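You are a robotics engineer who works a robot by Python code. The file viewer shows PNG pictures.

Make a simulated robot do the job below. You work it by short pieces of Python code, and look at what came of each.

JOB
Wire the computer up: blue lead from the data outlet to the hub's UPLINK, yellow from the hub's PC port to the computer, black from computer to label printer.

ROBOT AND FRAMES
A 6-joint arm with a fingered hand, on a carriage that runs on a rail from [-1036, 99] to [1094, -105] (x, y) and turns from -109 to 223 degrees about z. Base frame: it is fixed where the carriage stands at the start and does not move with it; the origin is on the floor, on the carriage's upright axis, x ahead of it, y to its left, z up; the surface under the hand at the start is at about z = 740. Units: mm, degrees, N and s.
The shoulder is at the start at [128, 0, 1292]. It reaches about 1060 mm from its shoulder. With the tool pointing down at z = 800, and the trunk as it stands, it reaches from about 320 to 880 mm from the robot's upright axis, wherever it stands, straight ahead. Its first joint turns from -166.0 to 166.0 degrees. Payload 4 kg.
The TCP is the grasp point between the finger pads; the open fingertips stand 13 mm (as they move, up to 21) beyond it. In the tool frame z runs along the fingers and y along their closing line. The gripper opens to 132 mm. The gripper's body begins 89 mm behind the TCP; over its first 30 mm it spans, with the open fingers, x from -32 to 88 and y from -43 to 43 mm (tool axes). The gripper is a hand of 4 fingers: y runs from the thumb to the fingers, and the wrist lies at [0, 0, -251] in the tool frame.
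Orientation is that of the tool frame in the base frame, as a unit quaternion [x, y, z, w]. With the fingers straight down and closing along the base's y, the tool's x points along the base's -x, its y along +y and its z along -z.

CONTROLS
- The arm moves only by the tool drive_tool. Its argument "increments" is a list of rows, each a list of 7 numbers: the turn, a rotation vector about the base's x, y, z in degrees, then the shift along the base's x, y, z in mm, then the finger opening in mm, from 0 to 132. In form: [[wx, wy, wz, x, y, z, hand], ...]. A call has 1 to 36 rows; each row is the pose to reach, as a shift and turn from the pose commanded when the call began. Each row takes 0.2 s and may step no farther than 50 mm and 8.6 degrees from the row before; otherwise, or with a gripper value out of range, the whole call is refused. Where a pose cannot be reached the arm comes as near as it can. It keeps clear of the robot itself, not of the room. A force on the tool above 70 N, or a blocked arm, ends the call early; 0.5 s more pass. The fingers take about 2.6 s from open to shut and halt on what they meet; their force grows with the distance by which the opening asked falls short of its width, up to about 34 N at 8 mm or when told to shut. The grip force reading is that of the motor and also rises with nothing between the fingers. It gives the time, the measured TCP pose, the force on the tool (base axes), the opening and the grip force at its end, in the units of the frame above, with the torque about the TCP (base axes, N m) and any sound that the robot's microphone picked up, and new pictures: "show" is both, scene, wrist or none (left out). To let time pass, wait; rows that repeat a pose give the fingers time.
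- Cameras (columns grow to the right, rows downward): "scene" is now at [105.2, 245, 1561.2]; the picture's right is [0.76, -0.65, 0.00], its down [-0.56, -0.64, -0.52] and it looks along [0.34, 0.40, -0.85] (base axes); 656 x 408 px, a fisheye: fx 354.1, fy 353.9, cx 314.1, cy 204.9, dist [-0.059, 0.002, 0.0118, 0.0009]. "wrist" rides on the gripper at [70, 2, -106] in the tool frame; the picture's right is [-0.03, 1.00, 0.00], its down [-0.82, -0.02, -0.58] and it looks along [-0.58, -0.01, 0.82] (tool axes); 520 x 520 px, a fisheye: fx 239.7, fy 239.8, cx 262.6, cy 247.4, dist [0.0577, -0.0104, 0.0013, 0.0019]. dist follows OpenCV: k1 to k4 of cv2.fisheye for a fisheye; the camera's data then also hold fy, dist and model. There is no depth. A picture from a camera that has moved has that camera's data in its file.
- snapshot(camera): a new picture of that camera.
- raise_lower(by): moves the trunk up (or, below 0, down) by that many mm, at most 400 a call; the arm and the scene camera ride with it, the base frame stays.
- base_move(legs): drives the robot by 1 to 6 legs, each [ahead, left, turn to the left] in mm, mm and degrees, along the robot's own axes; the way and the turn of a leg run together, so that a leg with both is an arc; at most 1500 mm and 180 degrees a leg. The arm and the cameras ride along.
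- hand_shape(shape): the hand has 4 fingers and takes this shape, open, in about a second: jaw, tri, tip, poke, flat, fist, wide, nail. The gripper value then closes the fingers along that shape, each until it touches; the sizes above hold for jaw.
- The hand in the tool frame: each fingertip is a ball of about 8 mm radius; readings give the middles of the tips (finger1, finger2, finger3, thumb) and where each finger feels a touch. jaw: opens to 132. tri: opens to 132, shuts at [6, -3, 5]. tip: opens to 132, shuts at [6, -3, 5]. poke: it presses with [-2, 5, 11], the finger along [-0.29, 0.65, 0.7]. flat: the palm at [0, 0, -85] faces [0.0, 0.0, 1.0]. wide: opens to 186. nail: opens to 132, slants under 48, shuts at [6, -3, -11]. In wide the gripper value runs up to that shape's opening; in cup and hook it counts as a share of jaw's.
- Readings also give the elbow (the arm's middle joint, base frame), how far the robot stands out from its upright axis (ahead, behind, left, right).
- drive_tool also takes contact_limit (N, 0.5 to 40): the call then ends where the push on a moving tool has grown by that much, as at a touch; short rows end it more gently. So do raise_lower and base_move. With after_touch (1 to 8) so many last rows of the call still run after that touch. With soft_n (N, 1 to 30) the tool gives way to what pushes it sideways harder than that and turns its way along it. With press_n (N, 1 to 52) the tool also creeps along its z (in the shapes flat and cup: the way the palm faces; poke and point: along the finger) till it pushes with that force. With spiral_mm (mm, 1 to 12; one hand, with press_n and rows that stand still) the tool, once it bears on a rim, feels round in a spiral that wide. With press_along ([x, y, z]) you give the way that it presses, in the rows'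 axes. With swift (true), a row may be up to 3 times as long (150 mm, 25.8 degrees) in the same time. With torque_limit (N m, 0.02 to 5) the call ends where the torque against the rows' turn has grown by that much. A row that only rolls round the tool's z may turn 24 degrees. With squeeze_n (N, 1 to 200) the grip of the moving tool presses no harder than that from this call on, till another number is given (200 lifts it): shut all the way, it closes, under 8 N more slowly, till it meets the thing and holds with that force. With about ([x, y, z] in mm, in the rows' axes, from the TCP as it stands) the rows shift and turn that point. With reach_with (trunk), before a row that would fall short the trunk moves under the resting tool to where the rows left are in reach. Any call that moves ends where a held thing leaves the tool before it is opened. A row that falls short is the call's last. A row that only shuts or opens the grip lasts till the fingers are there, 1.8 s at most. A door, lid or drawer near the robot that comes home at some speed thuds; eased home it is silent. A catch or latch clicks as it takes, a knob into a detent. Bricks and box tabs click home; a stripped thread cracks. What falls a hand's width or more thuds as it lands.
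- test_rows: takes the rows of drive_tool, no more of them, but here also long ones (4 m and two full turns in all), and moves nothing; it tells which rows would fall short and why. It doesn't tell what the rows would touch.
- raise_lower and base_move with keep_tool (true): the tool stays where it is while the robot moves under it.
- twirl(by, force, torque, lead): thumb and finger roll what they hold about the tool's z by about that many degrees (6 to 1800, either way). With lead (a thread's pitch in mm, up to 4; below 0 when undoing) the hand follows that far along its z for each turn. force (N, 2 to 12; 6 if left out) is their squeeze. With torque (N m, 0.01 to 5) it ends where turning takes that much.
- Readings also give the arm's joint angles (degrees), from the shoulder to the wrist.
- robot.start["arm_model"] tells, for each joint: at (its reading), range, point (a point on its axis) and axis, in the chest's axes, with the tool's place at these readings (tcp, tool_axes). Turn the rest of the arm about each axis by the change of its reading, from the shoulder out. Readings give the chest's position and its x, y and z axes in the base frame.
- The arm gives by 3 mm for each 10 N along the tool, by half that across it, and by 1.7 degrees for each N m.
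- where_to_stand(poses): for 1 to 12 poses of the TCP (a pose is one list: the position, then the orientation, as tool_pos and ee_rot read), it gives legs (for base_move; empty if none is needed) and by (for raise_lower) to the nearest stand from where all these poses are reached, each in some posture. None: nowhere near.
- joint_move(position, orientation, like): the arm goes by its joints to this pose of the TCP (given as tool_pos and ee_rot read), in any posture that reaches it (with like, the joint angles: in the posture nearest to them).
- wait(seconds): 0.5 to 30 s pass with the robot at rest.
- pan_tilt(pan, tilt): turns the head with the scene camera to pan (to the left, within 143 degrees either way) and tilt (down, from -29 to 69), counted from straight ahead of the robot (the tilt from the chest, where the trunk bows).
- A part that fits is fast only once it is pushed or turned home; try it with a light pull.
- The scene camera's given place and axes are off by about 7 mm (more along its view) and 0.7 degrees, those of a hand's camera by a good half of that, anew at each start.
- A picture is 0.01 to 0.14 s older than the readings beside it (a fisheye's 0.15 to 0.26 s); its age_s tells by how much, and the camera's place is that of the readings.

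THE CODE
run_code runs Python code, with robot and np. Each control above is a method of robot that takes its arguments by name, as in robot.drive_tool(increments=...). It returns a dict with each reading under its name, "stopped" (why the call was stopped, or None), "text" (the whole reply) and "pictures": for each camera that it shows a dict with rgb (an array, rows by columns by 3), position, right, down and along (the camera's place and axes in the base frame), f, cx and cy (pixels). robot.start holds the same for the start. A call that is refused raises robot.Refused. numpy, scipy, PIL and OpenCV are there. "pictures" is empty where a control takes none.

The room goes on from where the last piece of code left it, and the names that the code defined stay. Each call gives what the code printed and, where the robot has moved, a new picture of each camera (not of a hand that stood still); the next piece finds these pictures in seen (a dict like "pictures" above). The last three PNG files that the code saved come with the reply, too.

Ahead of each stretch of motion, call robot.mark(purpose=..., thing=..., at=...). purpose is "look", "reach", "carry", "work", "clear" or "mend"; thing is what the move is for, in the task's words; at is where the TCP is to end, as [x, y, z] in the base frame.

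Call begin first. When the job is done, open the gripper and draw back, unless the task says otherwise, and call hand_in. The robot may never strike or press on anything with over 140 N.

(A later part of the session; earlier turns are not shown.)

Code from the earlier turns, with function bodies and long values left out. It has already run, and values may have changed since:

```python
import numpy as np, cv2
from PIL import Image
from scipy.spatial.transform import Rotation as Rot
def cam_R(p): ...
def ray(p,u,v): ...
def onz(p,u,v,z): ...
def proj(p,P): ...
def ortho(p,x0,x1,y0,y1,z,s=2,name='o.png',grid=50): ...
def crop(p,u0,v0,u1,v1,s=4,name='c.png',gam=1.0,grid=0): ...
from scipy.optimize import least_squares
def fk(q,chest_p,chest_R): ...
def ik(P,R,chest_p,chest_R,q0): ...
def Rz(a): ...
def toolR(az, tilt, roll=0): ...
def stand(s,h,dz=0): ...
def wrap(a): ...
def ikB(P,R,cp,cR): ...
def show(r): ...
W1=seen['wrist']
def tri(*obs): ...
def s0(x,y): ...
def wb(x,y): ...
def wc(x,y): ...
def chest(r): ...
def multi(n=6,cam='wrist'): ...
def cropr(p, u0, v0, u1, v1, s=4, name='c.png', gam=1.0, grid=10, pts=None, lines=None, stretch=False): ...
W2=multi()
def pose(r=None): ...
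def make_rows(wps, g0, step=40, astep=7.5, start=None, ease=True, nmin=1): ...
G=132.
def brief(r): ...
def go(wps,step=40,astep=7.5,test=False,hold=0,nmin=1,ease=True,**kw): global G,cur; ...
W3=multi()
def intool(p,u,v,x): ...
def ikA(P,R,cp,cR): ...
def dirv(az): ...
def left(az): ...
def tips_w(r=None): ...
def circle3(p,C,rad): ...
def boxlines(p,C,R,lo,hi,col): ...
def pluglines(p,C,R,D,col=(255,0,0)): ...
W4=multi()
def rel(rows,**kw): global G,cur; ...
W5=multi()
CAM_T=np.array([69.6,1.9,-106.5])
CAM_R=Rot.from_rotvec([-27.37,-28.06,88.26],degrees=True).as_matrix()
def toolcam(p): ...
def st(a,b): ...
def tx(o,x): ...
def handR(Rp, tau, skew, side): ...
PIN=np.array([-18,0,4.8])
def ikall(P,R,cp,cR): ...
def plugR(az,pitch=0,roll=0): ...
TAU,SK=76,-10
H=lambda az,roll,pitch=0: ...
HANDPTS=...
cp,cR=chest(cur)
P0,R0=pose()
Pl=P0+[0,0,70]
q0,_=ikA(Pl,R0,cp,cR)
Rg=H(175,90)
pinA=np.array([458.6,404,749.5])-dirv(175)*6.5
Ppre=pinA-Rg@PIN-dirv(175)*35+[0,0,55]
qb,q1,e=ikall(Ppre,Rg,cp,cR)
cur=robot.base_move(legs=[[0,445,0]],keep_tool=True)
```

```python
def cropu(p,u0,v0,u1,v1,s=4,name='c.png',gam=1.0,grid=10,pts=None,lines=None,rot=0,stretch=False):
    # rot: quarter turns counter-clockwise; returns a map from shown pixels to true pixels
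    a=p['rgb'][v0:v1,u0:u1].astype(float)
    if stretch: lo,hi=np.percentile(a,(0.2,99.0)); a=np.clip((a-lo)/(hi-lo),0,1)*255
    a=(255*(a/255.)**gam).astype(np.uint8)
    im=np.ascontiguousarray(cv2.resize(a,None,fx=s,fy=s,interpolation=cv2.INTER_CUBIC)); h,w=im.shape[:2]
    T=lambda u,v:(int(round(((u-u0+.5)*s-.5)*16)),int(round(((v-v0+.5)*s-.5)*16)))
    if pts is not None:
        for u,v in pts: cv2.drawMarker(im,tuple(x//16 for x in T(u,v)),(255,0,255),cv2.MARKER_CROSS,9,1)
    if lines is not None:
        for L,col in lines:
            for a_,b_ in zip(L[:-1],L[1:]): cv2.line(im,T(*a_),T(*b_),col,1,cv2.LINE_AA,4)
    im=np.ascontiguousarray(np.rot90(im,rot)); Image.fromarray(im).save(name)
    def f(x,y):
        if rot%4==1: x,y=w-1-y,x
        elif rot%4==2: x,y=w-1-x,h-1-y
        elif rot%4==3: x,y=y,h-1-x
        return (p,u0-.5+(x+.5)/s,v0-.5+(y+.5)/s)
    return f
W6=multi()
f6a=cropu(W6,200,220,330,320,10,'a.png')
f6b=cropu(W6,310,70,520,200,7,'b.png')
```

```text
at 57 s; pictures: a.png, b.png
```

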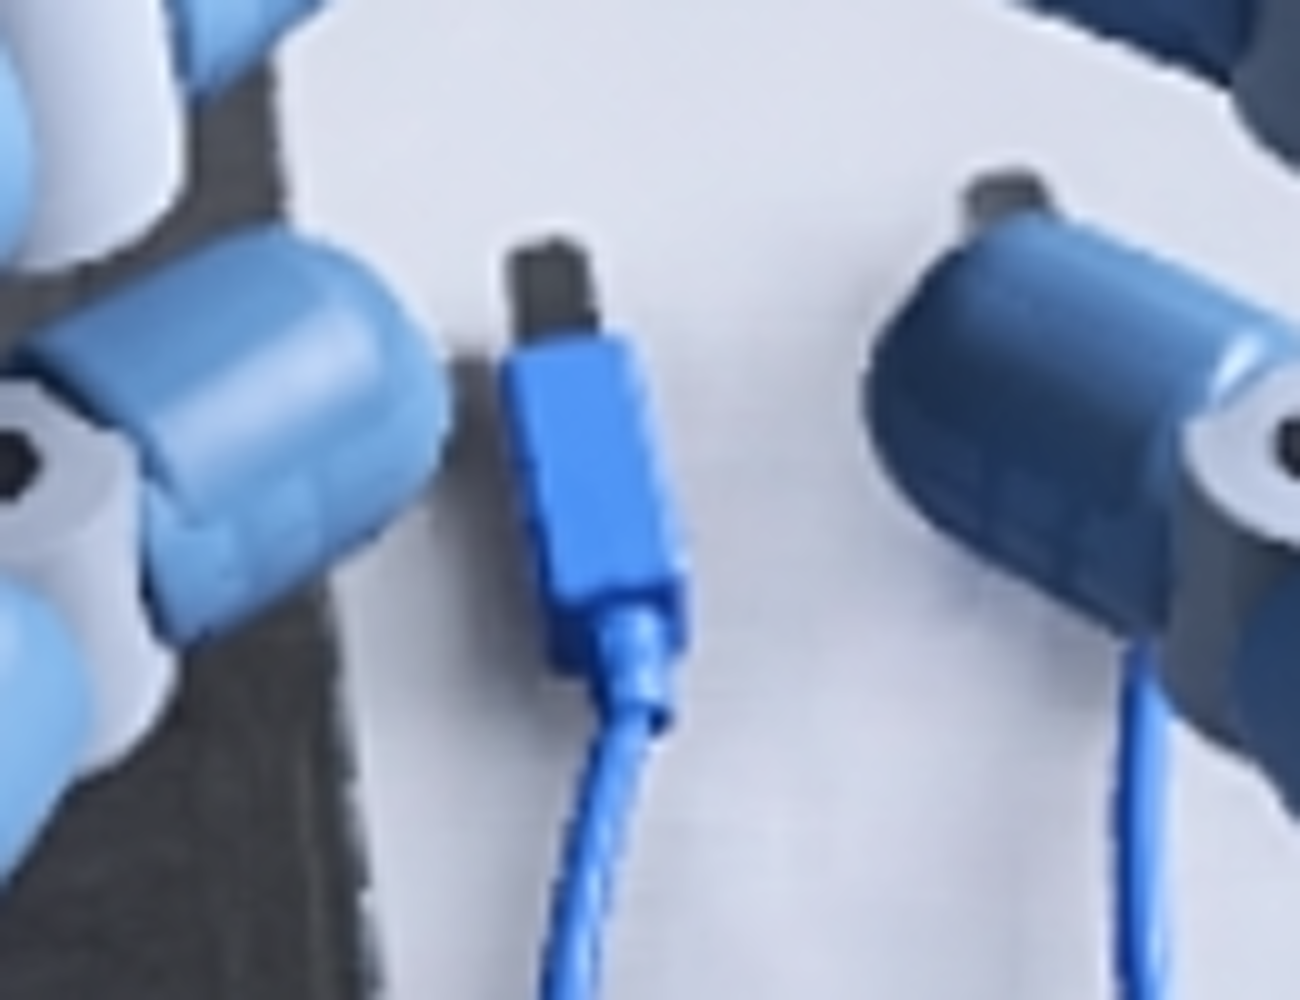

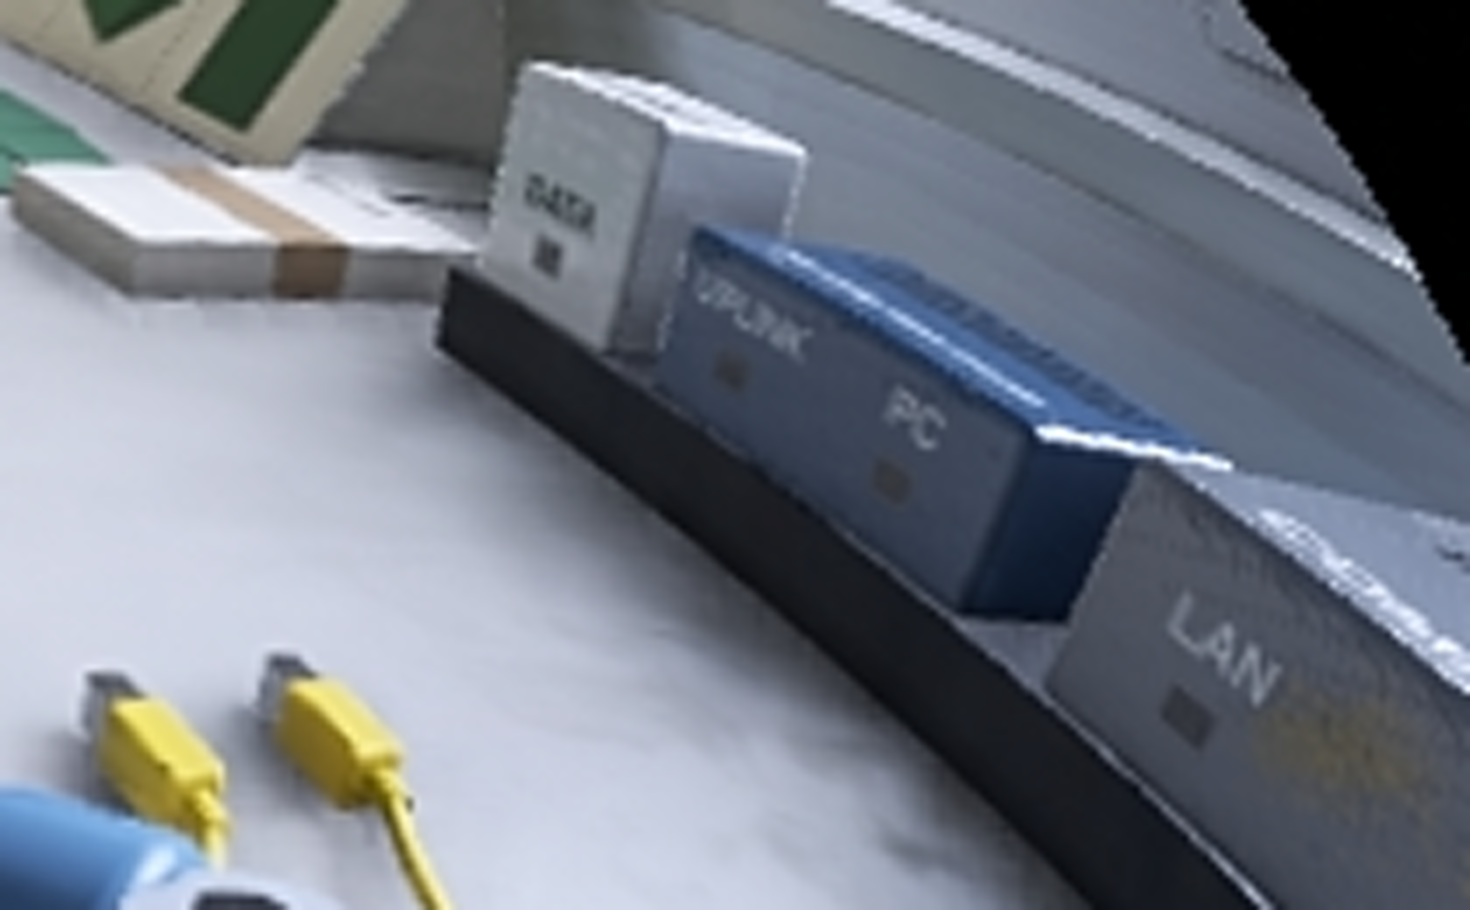

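```python
def rr(p,u1,v1,s): return lambda x,y:(p,u1-.5-(x+.5)/s,v1-.5-(y+.5)/s)
f2a=rr(W2,385,300,7); f2b=rr(W2,190,110,10); f2c=rr(W2,110,305,9); f3=rr(W3,350,300,7); f4=rr(W4,340,300,9)
OBS=dict(
 outlet=[f2a(268,368),wc(356,212),f6b(546,256)],uplink=[f2a(776,382),wc(289,462),f6b(731,371)],pc=[f2a(1176,391),f6b(891,481)],
 lan=[wc(178,805),f6b(1188,718)],usb=[f2c(386,578),wc(113,993)],
 hubTL=[f2a(578,195),wc(352,418),f6b(698,229)],hubTR=[f2a(1385,210),wc(248,736),f6b(1034,430)],
 outTL=[f2a(77,72),wc(464,150),f6b(526,66)],outTR=[f2a(432,68),wc(397,386),f6b(662,125)],trayTL=[f2a(58,462),wc(352,37),f6b(448,266)],
 hubBR=[f2a(1368,490),f6b(958,612)],pcTL=[wc(228,803),f6b(1147,460)],
 yB_TFn=[f2b(400,362),wb(616,157),f6b(290,683)],yB_TFf=[f2b(352,218),wb(661,157),f6b(335,678)],yB_TRn=[f2b(775,280),wb(622,240),f6b(355,760)],yB_TRf=[f2b(715,152),wb(667,238),f6b(402,748)],
 yA_TFn=[f2b(615,990),wb(457,158),f6b(112,703)],yA_TFf=[f2b(555,815),wb(503,158),f6b(165,698)],yA_TRf=[f2b(970,692),wb(512,237),f6b(224,768)],
 bA_TFL=[f3(612,645),f6a(510,352)],bA_TFR=[f3(722,645),f6a(628,335)],bA_TRL=[f3(595,800),f6a(556,600)],bA_TRR=[f3(720,800),f6a(682,578)],bA_BRL=[f3(597,898),f6a(556,672)],
 bA_nose=[f3(672,587),f6a(548,240)],bA_rel=[f3(652,925),f6a(640,718)])
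CAL=np.zeros(6)
def fix(p,c=None,dp=np.zeros(3)):
    c=CAL if c is None else c
    q=dict(p); Rc=cam_R(p); q['position']=p['position']+Rc@c[:3]+dp
    q['right'],q['down'],q['along']=(Rc@Rot.from_rotvec(c[3:],degrees=True).as_matrix()).T; return q
views=[W1,W2,W3,W6]; names=list(OBS)
X0=np.array([tri(*OBS[n])[0] for n in names])
T5=toolcam(W5)
def resid(x):
    c=x[:6]; dps=x[6:6+3*len(views)].reshape(-1,3); X=x[6+3*len(views):].reshape(-1,3)
    fx={id(v):fix(v,c,d) for v,d in zip(views,dps)}
    r=[]
    for n,P in zip(names,X):
        for p,u,v in OBS[n]: r+=list((proj(fx[id(p)],P)-[u,v])/0.5)
    r+=list(c[:3]/2.5)+list(c[3:]/0.3)+list(dps.ravel()/0.8)
    t=fix(T5,c)
    def txx(u,v,xx): d=ray(t,u,v); return t['position']+d*(xx-t['position'][0])/d[0]
    r.append((txx(272.2,260.5,-18)[1]+txx(255.0,260.5,-18)[1])/2/0.35)
    r.append((txx(274.0,203,18)[1]+txx(253.3,203,18)[1])/2/0.35)
    return np.array(r)
sol=least_squares(resid,np.r_[np.zeros(6+3*len(views)),X0.ravel()],loss='soft_l1')
CAL=sol.x[:6]; print(CAL,'\n',sol.x[6:18].reshape(-1,3),np.sqrt(np.mean(sol.fun**2)),sol.fun[-2:])
print(np.sqrt(np.diag(np.linalg.inv(sol.jac.T@sol.jac)))[:6])
PT=dict(zip(names,sol.x[18:].reshape(-1,3)))
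for n in names: print(n,PT[n])
```

```text
[-1.21  0.7  -0.    0.12  0.27 -0.48] 
 [[-0.16 -0.16 -0.56]
 [-0.18  0.14  0.35]
 [ 0.02 -0.05 -0.01]
 [ 0.35  0.07  0.15]] 1.6531064927874903 [-0.55  0.87]
[0.43 1.03 1.24 0.13 0.12 0.23]
outlet [157.79 769.49 788.68]
uplink [249.86 761.19 789.11]
pc [316.06 754.82 789.68]
lan [418.66 744.93 789.75]
usb [509.75 727.38 795.18]
hubTL [216.92 767.9  819.62]
hubTR [348.95 754.87 820.95]
outTL [122.9  776.34 842.06]
outTR [193.18 768.96 842.15]
trayTL [110.25 770.26 768.57]
hubBR [350.14 752.49 772.56]
pcTL [379.52 751.4  829.23]
yB_TFn [332.66 568.48 752.71]
yB_TFf [332.84 579.37 752.78]
yB_TRn [359.3  568.68 752.32]
yB_TRf [358.95 579.   753.1 ]
yA_TFn [332.81 527.91 752.7 ]
yA_TFf [332.88 538.61 752.3 ]
yA_TRf [358.78 538.45 753.22]
bA_TFL [449.59 399.12 757.49]
bA_TFR [450.87 409.74 758.09]
bA_TRL [475.84 397.03 758.94]
bA_TRR [476.72 407.55 759.38]
bA_BRL [474.32 397.03 745.88]
bA_nose [437.18 405.64 756.46]
bA_rel [483.34 401.77 751.  ]
at 57 s; pictures: none, as the robot has not moved
```

```python
names=[n for n in OBS if not n.startswith('bA') and n!='usb']; views=[W1,W2,W6]
X0=np.array([tri(*OBS[n])[0] for n in names])
sol=least_squares(resid,np.r_[np.zeros(6+3*len(views)),X0.ravel()],loss='soft_l1')
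CAL=sol.x[:6]; dps=sol.x[6:15].reshape(-1,3); print(CAL,'\n',dps,np.sqrt(np.mean(sol.fun**2)),sol.fun[-2:])
print(np.sqrt(np.diag(np.linalg.inv(sol.jac.T@sol.jac)))[:6])
PT=dict(zip(names,sol.x[15:].reshape(-1,3)))
fx={id(v):fix(v,CAL,d) for v,d in zip(views,dps)}
for n in names: print(n,PT[n],[ (proj(fx[id(p)],PT[n])-[u,v]).round(1).tolist() for p,u,v in OBS[n]])
for n in ('bA_TFL','bA_TFR','bA_TRL','bA_TRR'):
    print(n,[onz(fix(p),u,v,754) for p,u,v in OBS[n]])
print([onz(fix(p),u,v,740) for p,u,v in OBS['bA_BRL']])
```

```text
[-1.37  0.07  0.94  0.12  0.3  -0.27] 
 [[-0.17 -0.12 -0.39]
 [-0.02  0.22  0.23]
 [ 0.18 -0.09  0.14]] 0.7680192747864377 [-0.87  0.84]
[0.47 1.19 1.56 0.13 0.12 0.22]
outlet [158.13 770.01 788.09] [[-0.2, 0.2], [-0.3, -0.4], [0.2, 0.0]]
uplink [250.1  761.47 788.35] [[-0.1, 0.1], [-0.2, -0.4], [0.1, 0.0]]
pc [316.11 755.04 788.71] [[0.0, -0.0], [0.0, -0.1]]
lan [418.81 744.61 789.1 ] [[-0.0, -0.1], [0.1, -0.0]]
hubTL [217.33 768.22 818.9 ] [[-0.2, -0.1], [0.0, -0.1], [-0.0, -0.3]]
hubTR [349.01 754.88 819.89] [[-0.1, 0.1], [-0.1, -1.0], [0.2, -0.1]]
outTL [123.43 776.89 841.48] [[0.7, -0.2], [0.1, 0.4], [0.4, 0.0]]
outTR [193.65 769.35 841.42] [[-0.2, 0.4], [-0.3, -0.9], [0.1, 0.2]]
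trayTL [110.41 771.1  767.99] [[0.4, -0.4], [0.7, 2.9], [-0.2, -0.1]]
hubBR [350.05 752.7  771.52] [[0.0, -0.0], [0.0, -0.0]]
pcTL [379.8  751.19 828.51] [[0.2, 0.5], [-0.4, 0.1]]
yB_TFn [332.12 568.73 752.28] [[-0.0, 0.1], [0.1, -0.0], [-0.2, 0.0]]
yB_TFf [332.34 579.58 752.32] [[0.0, 0.1], [-0.1, 0.0], [-0.2, 0.2]]
yB_TRn [358.6  568.91 751.81] [[-0.1, -0.3], [0.4, -0.2], [0.7, -0.4]]
yB_TRf [358.31 579.2  752.54] [[0.1, -0.0], [-0.4, 0.1], [0.2, 0.0]]
yA_TFn [332.18 528.37 752.38] [[0.0, -0.0], [0.4, 0.2], [-0.2, 0.0]]
yA_TFf [332.28 539.01 751.94] [[0.0, 0.3], [-0.2, 0.0], [-0.8, 0.2]]
yA_TRf [358.   538.83 752.77] [[0.1, -0.0], [-0.2, 0.4], [0.1, 0.0]]
bA_TFL [array([445.41, 398.87, 754.  ]), array([445.58, 400.18, 754.  ])]
bA_TFR [array([445.73, 410.22, 754.  ]), array([446.59, 410.53, 754.  ])]
bA_TRL [array([470.42, 396.99, 754.  ]), array([471.49, 397.7 , 754.  ])]
bA_TRR [array([470.73, 408.29, 754.  ]), array([472.24, 407.99, 754.  ])]
[array([468.36, 397.03, 740.  ]), array([469.63, 397.58, 740.  ])]
at 57 s; pictures: none, as the robot has not moved
```

```python
def look(n=4):
    global WL,TP,TR
    p=multi(n); TR=cam_R(p)@CAM_R.T
    U,_,Vt=np.linalg.svd(TR); TR=U@Vt
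    TP=p['position']-TR@CAM_T; WL=fix(p); return WL
def pose(r=None):
    if r is not None: return np.array(r['tool_pos'],float),Rot.from_quat(r['ee_rot']).as_matrix()
    p=robot.snapshot(camera='wrist')['pictures']['wrist']; R=cam_R(p)@CAM_R.T; U,_,Vt=np.linalg.svd(R); R=U@Vt
    return p['position']-R@CAM_T,R
def tips_w(r=None):
    P,R=pose(); return P+np.array((r or cur)['fingertips'])@R.T
RJ=dict(L=26.,W=14.5,T=11.,nl=16.,nw=11.7,nt=8.)
look(); print(TP,cur['tool_pos'])
ZT=739.5
cA=np.array([459,404.0,ZT+7.25]); azA=174.4
L=pluglines(WL,cA,plugR(azA,0,90),RJ); cropu(WL,200,220,330,320,10,'a.png',lines=L)
Rg=H(azA,90); pin=cA-dirv(azA)*6.5; pin[2]=ZT+9.5
Pg=pin-Rg@PIN; print(Pg)
robot.mark(purpose='reach',thing='blue lead, first plug',at=Pg.tolist())
go([(Pg-dirv(azA)*8+[0,0,22],Rg,24),(Pg+[0,0,5],Rg,24)],step=18,hold=1)
look(); L=pluglines(WL,cA,plugR(azA,0,90),RJ)+[(circle3(WL,t,8),(255,255,0)) for t in tips_w()]
cropu(WL,200,170,330,310,9,'b.png',lines=L); print(TP,tips_w())
```

```text
[492.26 399.9  822.87] [492.3, 399.5, 823.1]
[465.76 403.28 767.63]
stopped: None | time: 58.2 | tool_pos: [464.0, 402.9, 773.2] | ee_rot: [0.105, 0.781, 0.083, -0.61] | wrist_force: [-0.5, -0.7, 0.3] | wrist_torque: [-0.01, -0.04, -0.02] | finger_gap: 22.7 | finger_force: 0.0 | joint angles: [70.2, 91.1, 0.0, 67.7, 28.7, 94.6, -79.8]
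  * joints allow a turn about the tool's z of [250.0, -90.0]
  tips [[18.1, 19.9, 5.8], [-17.5, 20.3, 4.8], [-17.9, -20.1, 6.1], [18.4, -19.8, 5.6]]
[464.28 402.91 773.3 ] [[460.   424.73 789.51]
 [469.28 422.63 755.19]
 [457.34 384.01 754.42]
 [449.49 386.45 789.79]]
at 58 s; pictures: scene, wrist, a.png, b.png
```

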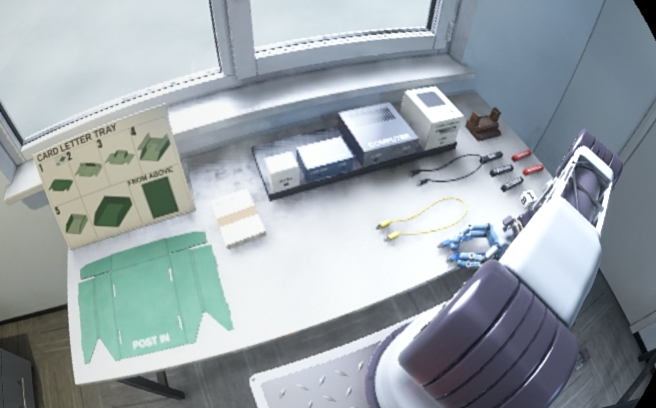

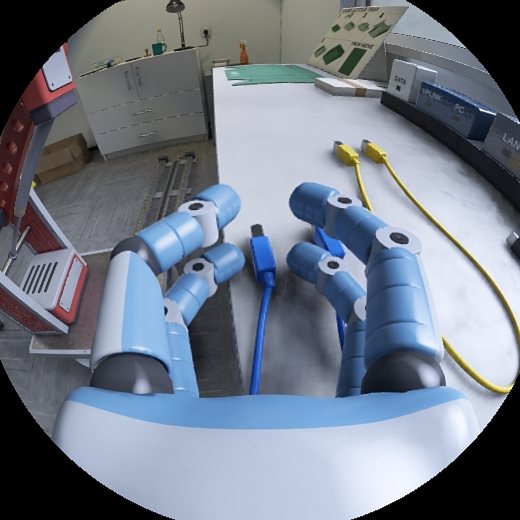

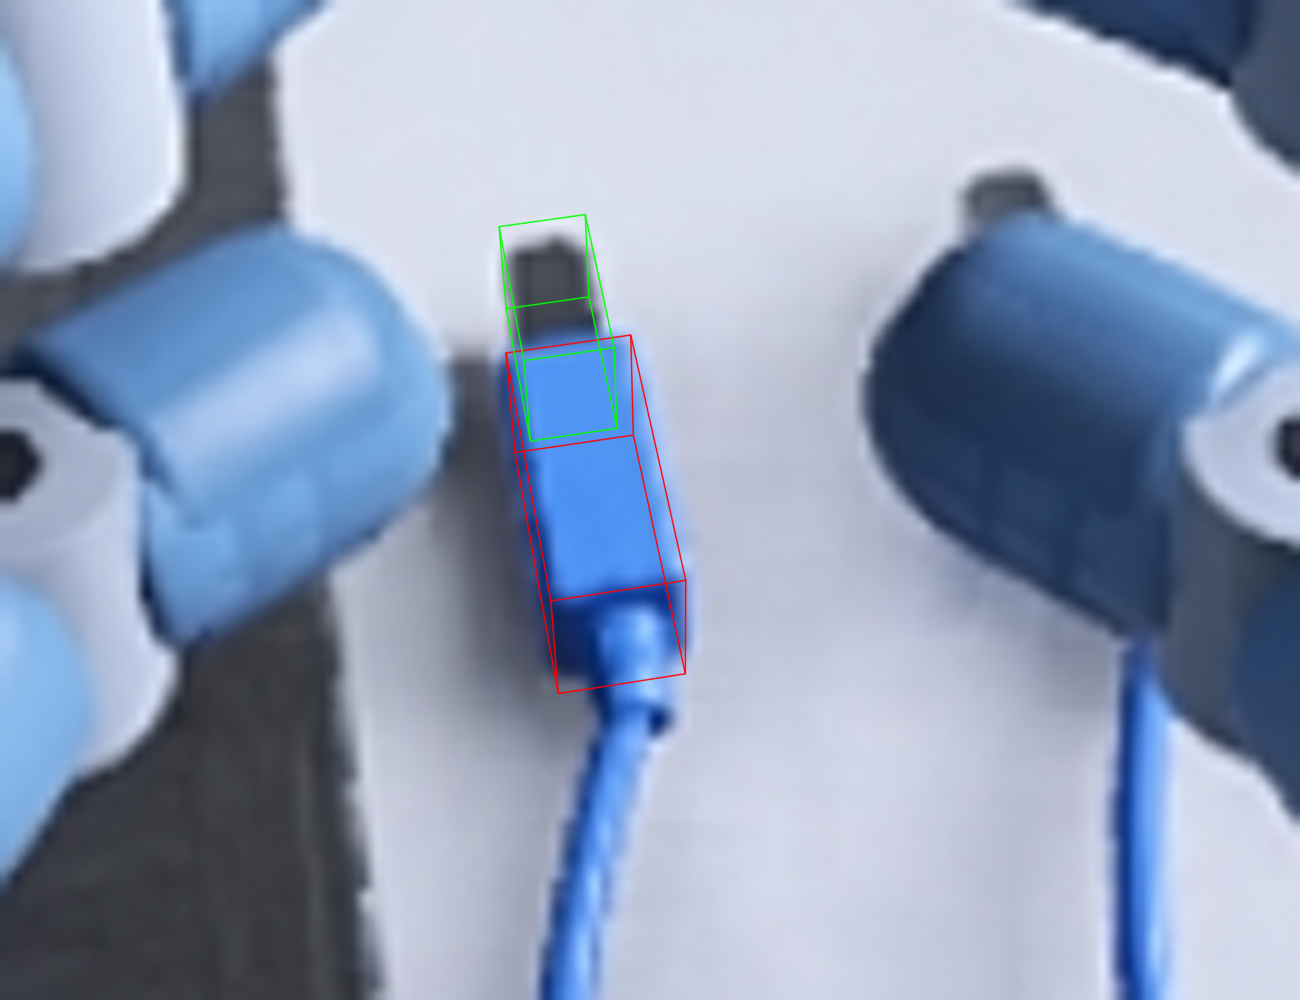

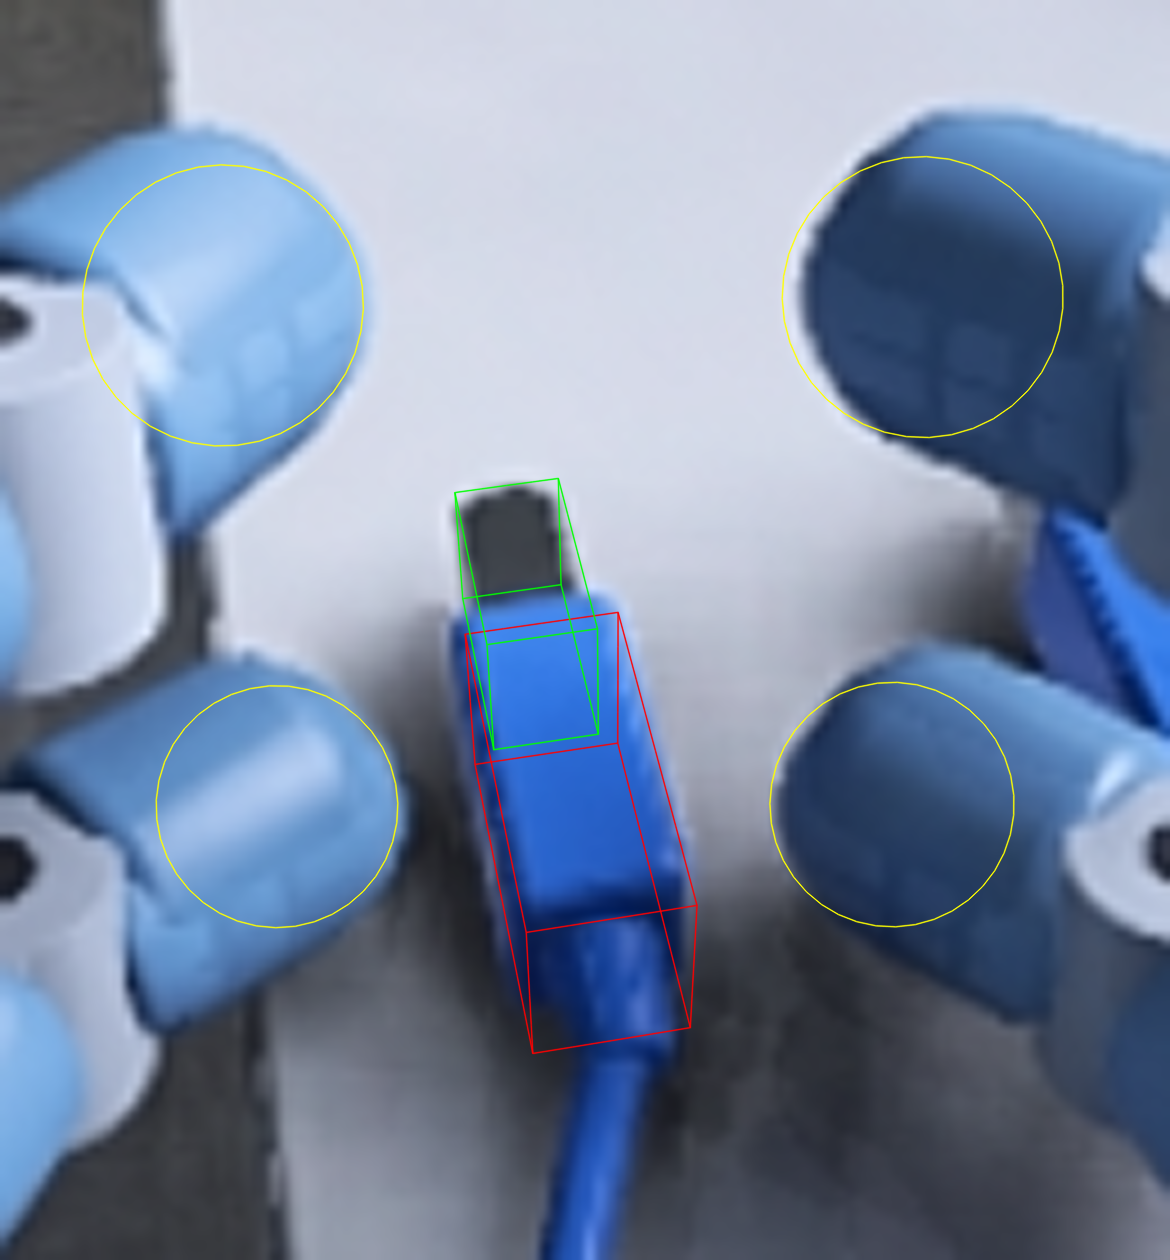

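```python
f=dirv(azA)*0.5
rows=[[0,0,0,*f[:2],-2,G],[0,0,0,*f[:2],-3.5,G]]+[[0,0,0,*f[:2],-3.5-0.7*i,G] for i in range(1,9)]
rel(rows,contact_limit=1.8)
look(); print(TP,tips_w()); fa=cropu(WL,220,200,310,310,12,'b.png')
```

```text
stopped: stopped in row 9: the force on the tool changed by as much as was asked; the commanded pose now lies on the row's line, as far along as the tool got | time: 60.6 | tool_pos: [464.7, 403.1, 767.4] | ee_rot: [0.105, 0.781, 0.084, -0.61] | wrist_force: [0.0, 0.3, 0.8] | wrist_torque: [0.01, 0.0, -0.01] | finger_gap: 22.8 | finger_force: 0.0 | joint angles: [70.2, 92.0, 0.0, 66.5, 28.7, 94.8, -79.7]
  * touch [None, [-25.9, 19.4, 7.3], [-26.1, -19.9, 7.1], None]
  * joints allow a turn about the tool's z of [250.0, -90.0]
  * stopped in row 9 the force on the tool changed by as much as was asked; the commanded pose now lies on the row's line, as far along as the tool got
  tips [[18.1, 19.9, 5.8], [-17.5, 20.3, 4.8], [-17.7, -19.8, 5.2], [18.4, -19.8, 5.6]]
[465.08 404.46 766.55] [[460.75 426.29 782.74]
 [470.16 424.16 748.46]
 [459.07 385.62 748.07]
 [450.2  388.01 782.99]]
at 61 s; pictures: scene, wrist, b.png
```

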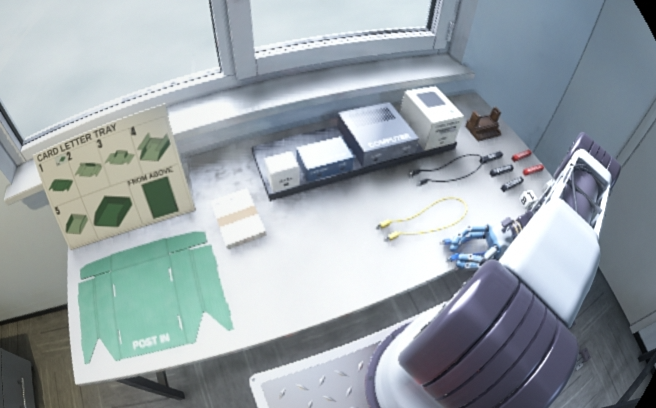

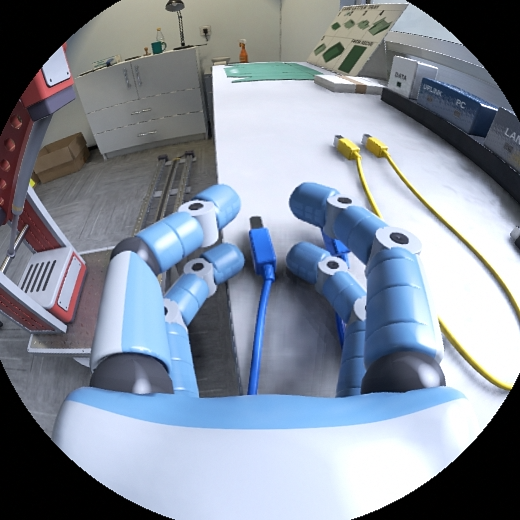

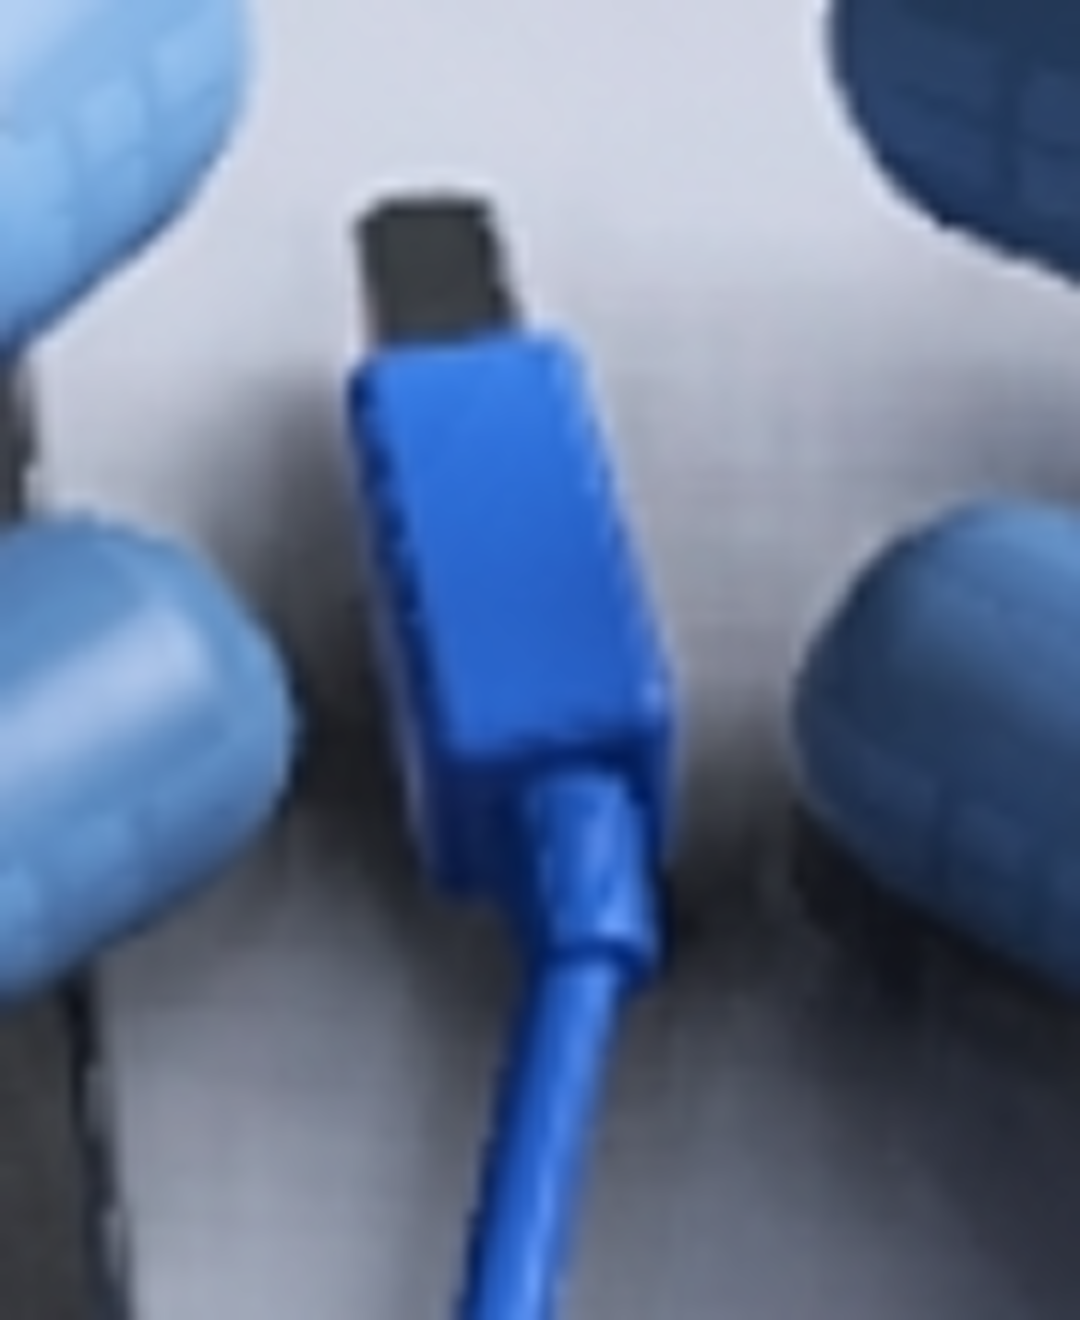

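```python
ZT=740.
dz=ZT-(TP+TR@np.array([-26,0,7.2]))[2]; print(dz)
pk={'TFL':((1,-1,1),fa(355,368)),'TFR':((1,1,1),fa(574,330)),'TRL':((-1,-1,1),fa(445,765)),'TRR':((-1,1,1),fa(672,725)),'BRL':((-1,-1,-1),fa(438,893))}
def f_(x):
    cx,cy,az,L_,T_,W_=x; r=[]
    for (a,b,c),(p,u,v) in pk.values():
        P=np.array([cx,cy,ZT-dz+W_/2])+dirv(az)*a*L_/2-left(az)*b*T_/2+[0,0,c*W_/2]
        r+=list(proj(p,P)-[u,v])
    return r+[(W_-14.5)/1]
s_=least_squares(f_,[459,404,174,26,11,14.5]); print(s_.x,np.round(s_.fun,2))
c=np.array([*s_.x[:2],ZT-dz+s_.x[5]/2]); az=s_.x[2]
for t in tips_w(): print('tip rel plug (along,left,up)',(t-c)@dirv(az),(t-c)@left(az),t[2]-c[2])
for xy in ((357,215),(494,195),(378,345),(520,322)):
    t=onz(*fa(*xy),c[2]+5.85); print((t-c)@dirv(az),(t-c)@left(az))
```

```text
0.4188422556915157
[456.07 405.76 174.03  26.12  11.35  12.95] [ 0.31 -0.39 -0.23  0.4  -0.79 -0.89  0.18 -0.52  0.59  1.44 -1.55]
tip rel plug (along,left,up) -2.5207933237092006 -20.898151111143672 36.68078938850522
tip rel plug (along,left,up) -12.10624452539305 -19.75968324833187 2.3975133463081875
tip rel plug (along,left,up) -5.07974903719372 19.720598978771843 2.015837538121559
tip rel plug (along,left,up) 3.9854937470698726 18.26593415576904 36.931096716811226
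25.28152748507438 4.154723845707733
25.462348646718954 -3.604856720034168
14.861185932413347 4.4431312576758835
15.156874408711534 -3.265540114160212
at 61 s; pictures: none, as the robot has not moved
```

```python
f=dirv(174)*1.3+[0,0,0.3]
rel([[0,0,0,*f,19],[0,0,0,*f,14],[0,0,0,*f,9],[0,0,0,*f,3],[0,0,0,*f,3]])
look(); print(TP,tips_w()); fa=cropu(WL,220,180,310,300,11,'b.png')
```

```text
stopped: None | time: 67.5 | tool_pos: [463.5, 403.7, 766.3] | ee_rot: [0.105, 0.781, 0.084, -0.61] | wrist_force: [-0.7, -0.3, 1.4] | wrist_torque: [0.0, -0.01, -0.03] | finger_gap: 10.0 | finger_force: 29.1 | joint angles: [70.1, 91.9, 0.0, 66.8, 28.8, 94.6, -79.7]
  * mean force [0.2, 0.16, 0.65]
  * touch [None, [-17.6, 5.7, 3.3], [-18.3, -7.4, 4.4], None]
  * joints allow a turn about the tool's z of [250.0, -90.0]
  tips [[18.6, 3.3, 0.2], [-17.4, 10.2, 4.0], [-18.0, -12.3, 3.5], [18.3, -6.2, 2.4]]
[463.82 404.33 767.6 ] [[460.16 408.75 785.59]
 [466.91 414.08 749.76]
 [461.47 392.24 749.26]
 [455.62 400.15 784.75]]
at 69 s; pictures: scene, wrist, b.png
```

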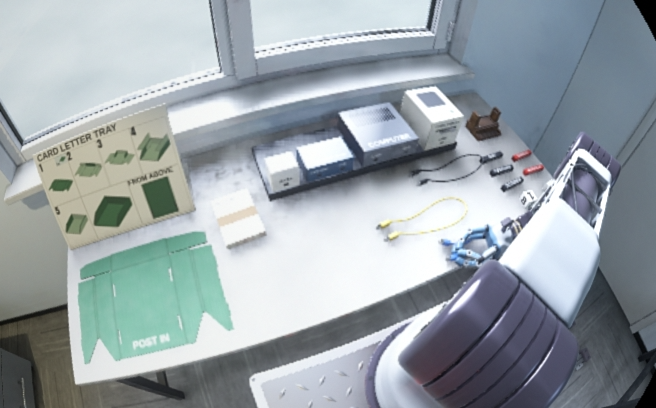

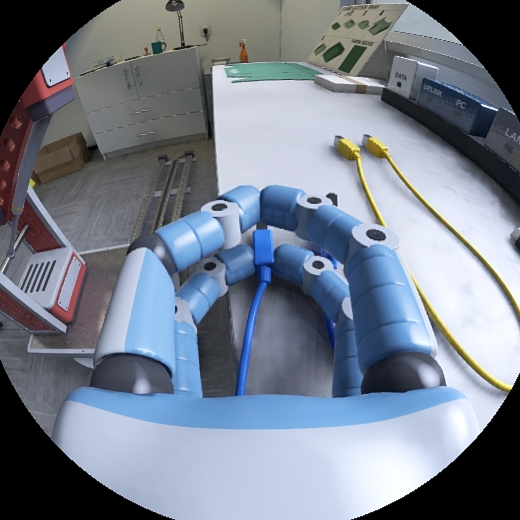

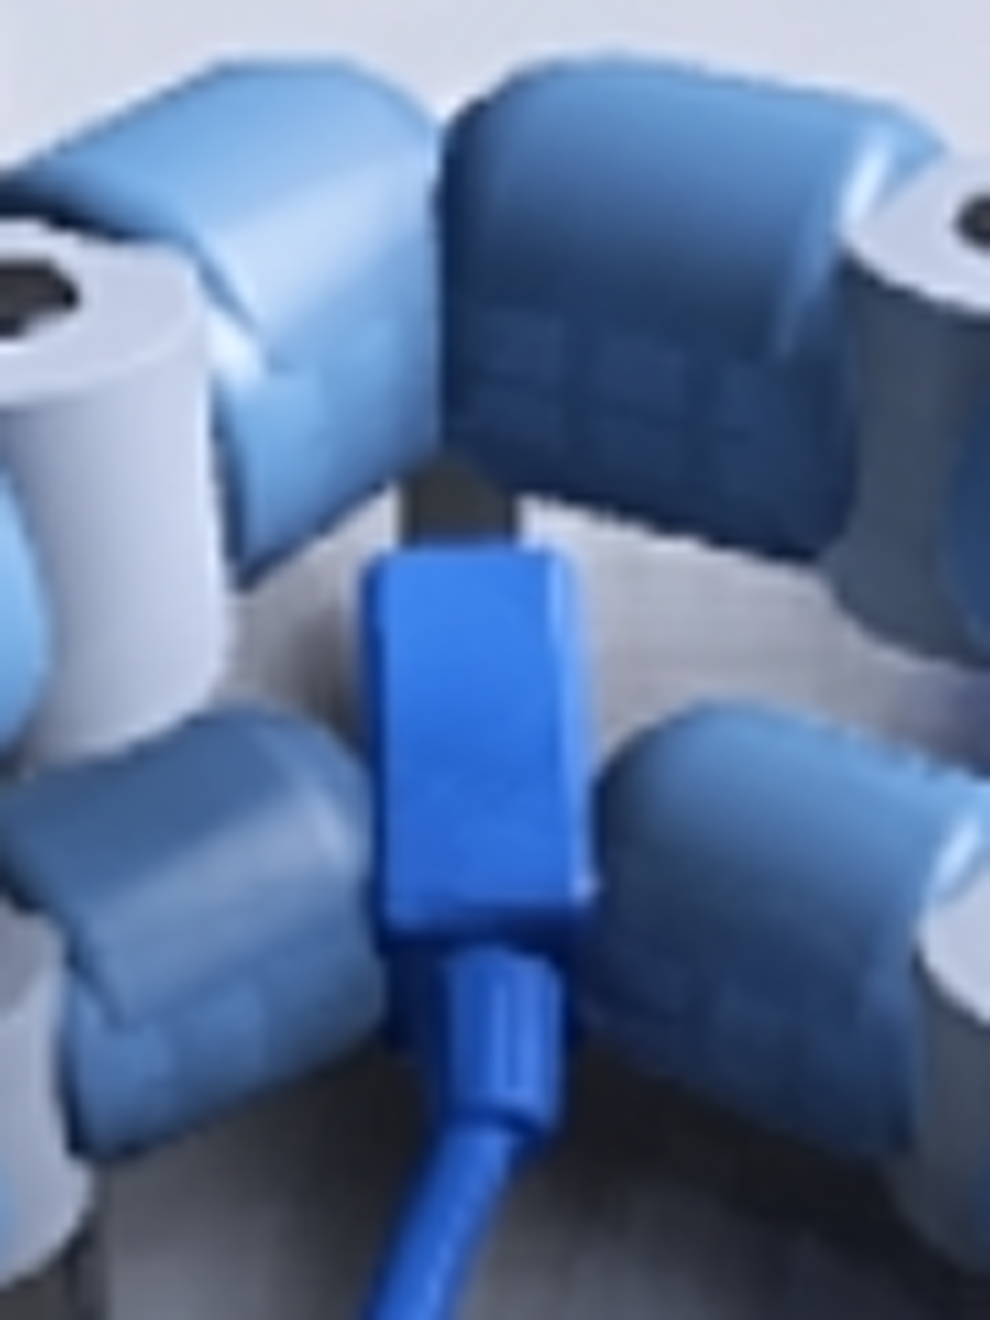

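```python
RJ=dict(L=26.,W=13.6,T=11.2,nl=13.5,nw=11.7,nt=8.)
def inhand_pose(x):
    # x: centre (tool frame), tau, skew, roll
    t=np.radians(x[3]); a=np.array([-np.cos(t)*-1*0+np.cos(t),0,np.sin(t)]); b=np.array([np.sin(t),0,-np.cos(t)])
    R=np.array([a,b,np.cross(a,b)]).T
    return np.array(x[:3]),R@Rot.from_euler('yx',[x[4],x[5]],degrees=True).as_matrix()
def fit_inhand(picks,D,prior,sig,p=None,name='a.png',box=(220,180,310,300)):
    # picks: list of (plug-frame point, (p,u,v)); lines: ((A,B),(p,u,v))
    T=fix(toolcam(W5))
    def f(x):
        C,R=inhand_pose(x); r=[]
        for Q,(pp,u,v) in picks:
            Q=np.array(Q,float)
            if Q.ndim==1: r+=list((proj(T,C+R@Q)-[u,v])/0.5)
            else:
                A,B=proj(T,C+Q@R.T); d=(B-A)/np.linalg.norm(B-A); r.append((d[0]*(v-A[1])-d[1]*(u-A[0]))/0.35)
        return np.r_[r,(x-np.array(prior))/np.array(sig)]
    s=least_squares(f,np.array(prior,float)); sd=np.sqrt(np.diag(np.linalg.inv(s.jac.T@s.jac)))
    print('fit',s.x,'sd',sd,'res',np.round(s.fun,1))
    C,R=inhand_pose(s.x); T['rgb']=picks[0][1][0]['rgb']
    cropu(T,*box,11,name,lines=pluglines(T,C,R,D)); return s.x
C0,R0_=inhand_pose([0,0,0,76,0,0]); print(R0_, TR.T@plugR(174,0,90))
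print(TR.T@(c+[0,0,0]-TP))
hl,hw,ht=13,6.8,5.6
# plug +z is to the picture's left or right?
print(proj(fix(toolcam(W5)),np.array([-18,0,10])+R0_[:,2]*5),proj(fix(toolcam(W5)),np.array([-18,0,10])))
```

```text
[[ 0.24  0.97  0.  ]
 [ 0.    0.    1.  ]
 [ 0.97 -0.24  0.  ]] [[ 0.24  0.97  0.04]
 [-0.17  0.    0.99]
 [ 0.96 -0.24  0.16]]
[-18.98  -0.73  12.85]
[272.32 254.71] [264.05 254.84]
at 69 s; pictures: none, as the robot has not moved
```

```python
def edges(D):
    hl,hw,ht=D['L']/2,D['W']/2,D['T']/2; e=0.5
    return dict(left=[[-hl,hw-e,-ht],[hl,hw-e,-ht]],right=[[-hl,hw-e,ht],[hl,hw-e,ht]],front=[[hl-.2,hw-.2,-ht],[hl-.2,hw-.2,ht]],rear=[[-hl+.2,hw-.2,-ht],[-hl+.2,hw-.2,ht]],
      nleft=[[hl,D['nw']/2,-D['nt']/2],[hl+9,D['nw']/2,-D['nt']/2]],nright=[[hl,D['nw']/2,D['nt']/2],[hl+9,D['nw']/2,D['nt']/2]],
      rearbot=[[-hl+.2,-hw+.2,-ht],[-hl+.2,-hw+.2,ht]],leftbot=[[-hl,-hw+e,-ht],[hl,-hw+e,-ht]],rightbot=[[-hl,-hw+e,ht],[hl,-hw+e,ht]])
E=edges(RJ)
picks=[(E['left'],fa(361,610)),(E['left'],fa(377,890)),(E['right'],fa(581,610)),(E['right'],fa(597,880)),(E['front'],fa(410,550)),(E['front'],fa(540,546)),
 (E['rear'],fa(420,926)),(E['rear'],fa(560,914)),(E['nleft'],fa(400,515)),(E['nright'],fa(521,520)),(E['rearbot'],fa(400,1050))]
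XH=fit_inhand(picks,RJ,[-18.7,-1,11.5,76,3,0],[0.7,2,2,2,8,4])
```

```text
fit [-18.38  -0.73  13.56  73.08   2.63   1.21] sd [0.5  0.23 0.72 0.76 0.43 2.07] res [-2.1 -0.7  3.2  0.5  0.1  0.3  1.3 -0.3  1.8 -2.6 -1.6  0.5  0.1  1.  -1.5 -0.   0.3]
at 69 s; pictures: a.png
```

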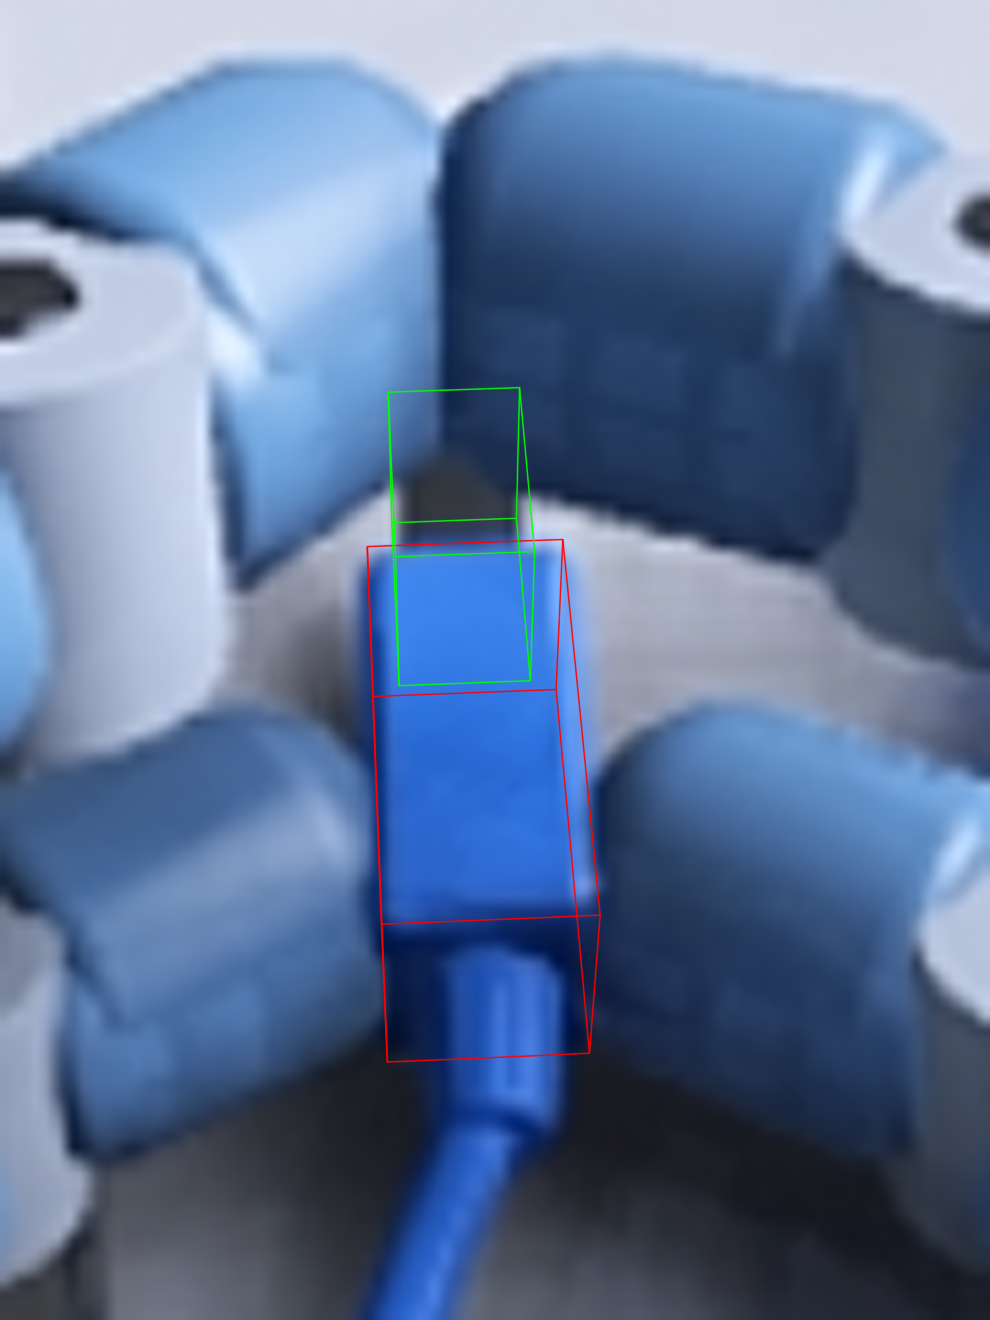

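```python
RJ=dict(L=26.,W=14.,T=12.,nl=13.5,nw=11.5,nt=7.5); E=edges(RJ)
picks=[(E['left'],fa(361,610)),(E['left'],fa(377,890)),(E['right'],fa(581,610)),(E['right'],fa(597,880)),(E['front'],fa(410,550)),(E['front'],fa(540,546)),
 (E['rear'],fa(420,926)),(E['rear'],fa(560,914)),(E['nleft'],fa(400,515)),(E['nright'],fa(521,520)),(E['rearbot'],fa(400,1050))]
XH=fit_inhand(picks,RJ,[-18.7,-1,12.5,76,3,0],[0.7,2,2,1,8,4])
PAZ=84.45; AX=dirv(PAZ); RT=-left(PAZ)
PORT=dict(outlet=PT['outlet'],uplink=PT['uplink'],pc=PT['pc'],lan=PT['lan'])
def tool_for(nose,Rp,xh,D):
    C,Ri=inhand_pose(xh); R=Rp@Ri.T; n=C+Ri@np.array([D['L']/2+D['nl'],0,0]); return np.array(nose)-R@n,R
def nose_now(xh,D,PR=None):
    P,R=PR or pose(); C,Ri=inhand_pose(xh); return P+R@(C+Ri@np.array([D['L']/2+D['nl'],0,0])),R@Ri
def angles(Rp):
    a=Rp[:,0]; az=np.degrees(np.arctan2(a[1],a[0])); pit=np.degrees(np.arcsin(a[2])); Rr=plugR(az,pit,0).T@Rp
    return np.array([az%360,pit,np.degrees(np.arctan2(Rr[2,1],Rr[1,1]))%360])
n0,Rp0=nose_now(XH,RJ); print(n0,angles(Rp0))
a0=angles(Rp0)
wps=[(*tool_for(n0+[-4,3,35],Rp0,XH,RJ),3),(*tool_for([390,440,830],plugR(158,-2,105),XH,RJ),3),(*tool_for([270,560,845],plugR(120,-4,145),XH,RJ),3),(*tool_for(PORT['outlet']-AX*65+[0,0,20],plugR(PAZ,-2,180),XH,RJ),3)]
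cp,cR=chest(cur)
for P_,R_,_ in wps:
    qb,qa,e=ikall(P_,R_,cp,cR); print(P_,qa,(P_+HANDPTS@R_.T)[:,2].min())
go(wps,step=32,astep=6.5,test=True);
```

```text
fit [-18.94  -0.86  14.11  73.52   2.63   2.43] sd [0.48 0.23 0.69 0.63 0.43 2.03] res [-0.5  1.1  1.5 -1.4 -0.  -0.4  2.1  0.   0.6 -1.3 -2.  -0.3  0.1  0.8 -2.5 -0.   0.6]
[429.05 411.91 746.95] [167.04   2.51  92.23]
[459.83 407.33 802.59] [ 69.67  86.67   0.    73.19  29.18  93.48 -80.13] 774.1729533597153
[423.39 432.23 852.73] [ 67.8   74.96   0.    91.44  35.3   82.24 -68.59] 819.1918364648355
[302.33 539.81 860.47] [ 58.24  72.7    0.   118.69  77.38  71.23 -46.51] 814.1508671503942
[170.57 668.72 809.75] [ 17.17  91.33   0.   122.04 142.99 112.31 -20.43] 763.3631536436948
24 every row is in reach
fingertips at the last pose, as now bent (base frame): [[188.0, 671.0, 806.0], [152.0, 666.0, 798.0], [151.0, 669.0, 820.0], [187.0, 674.0, 815.0]]
at 71 s; pictures: scene, wrist, a.png
```

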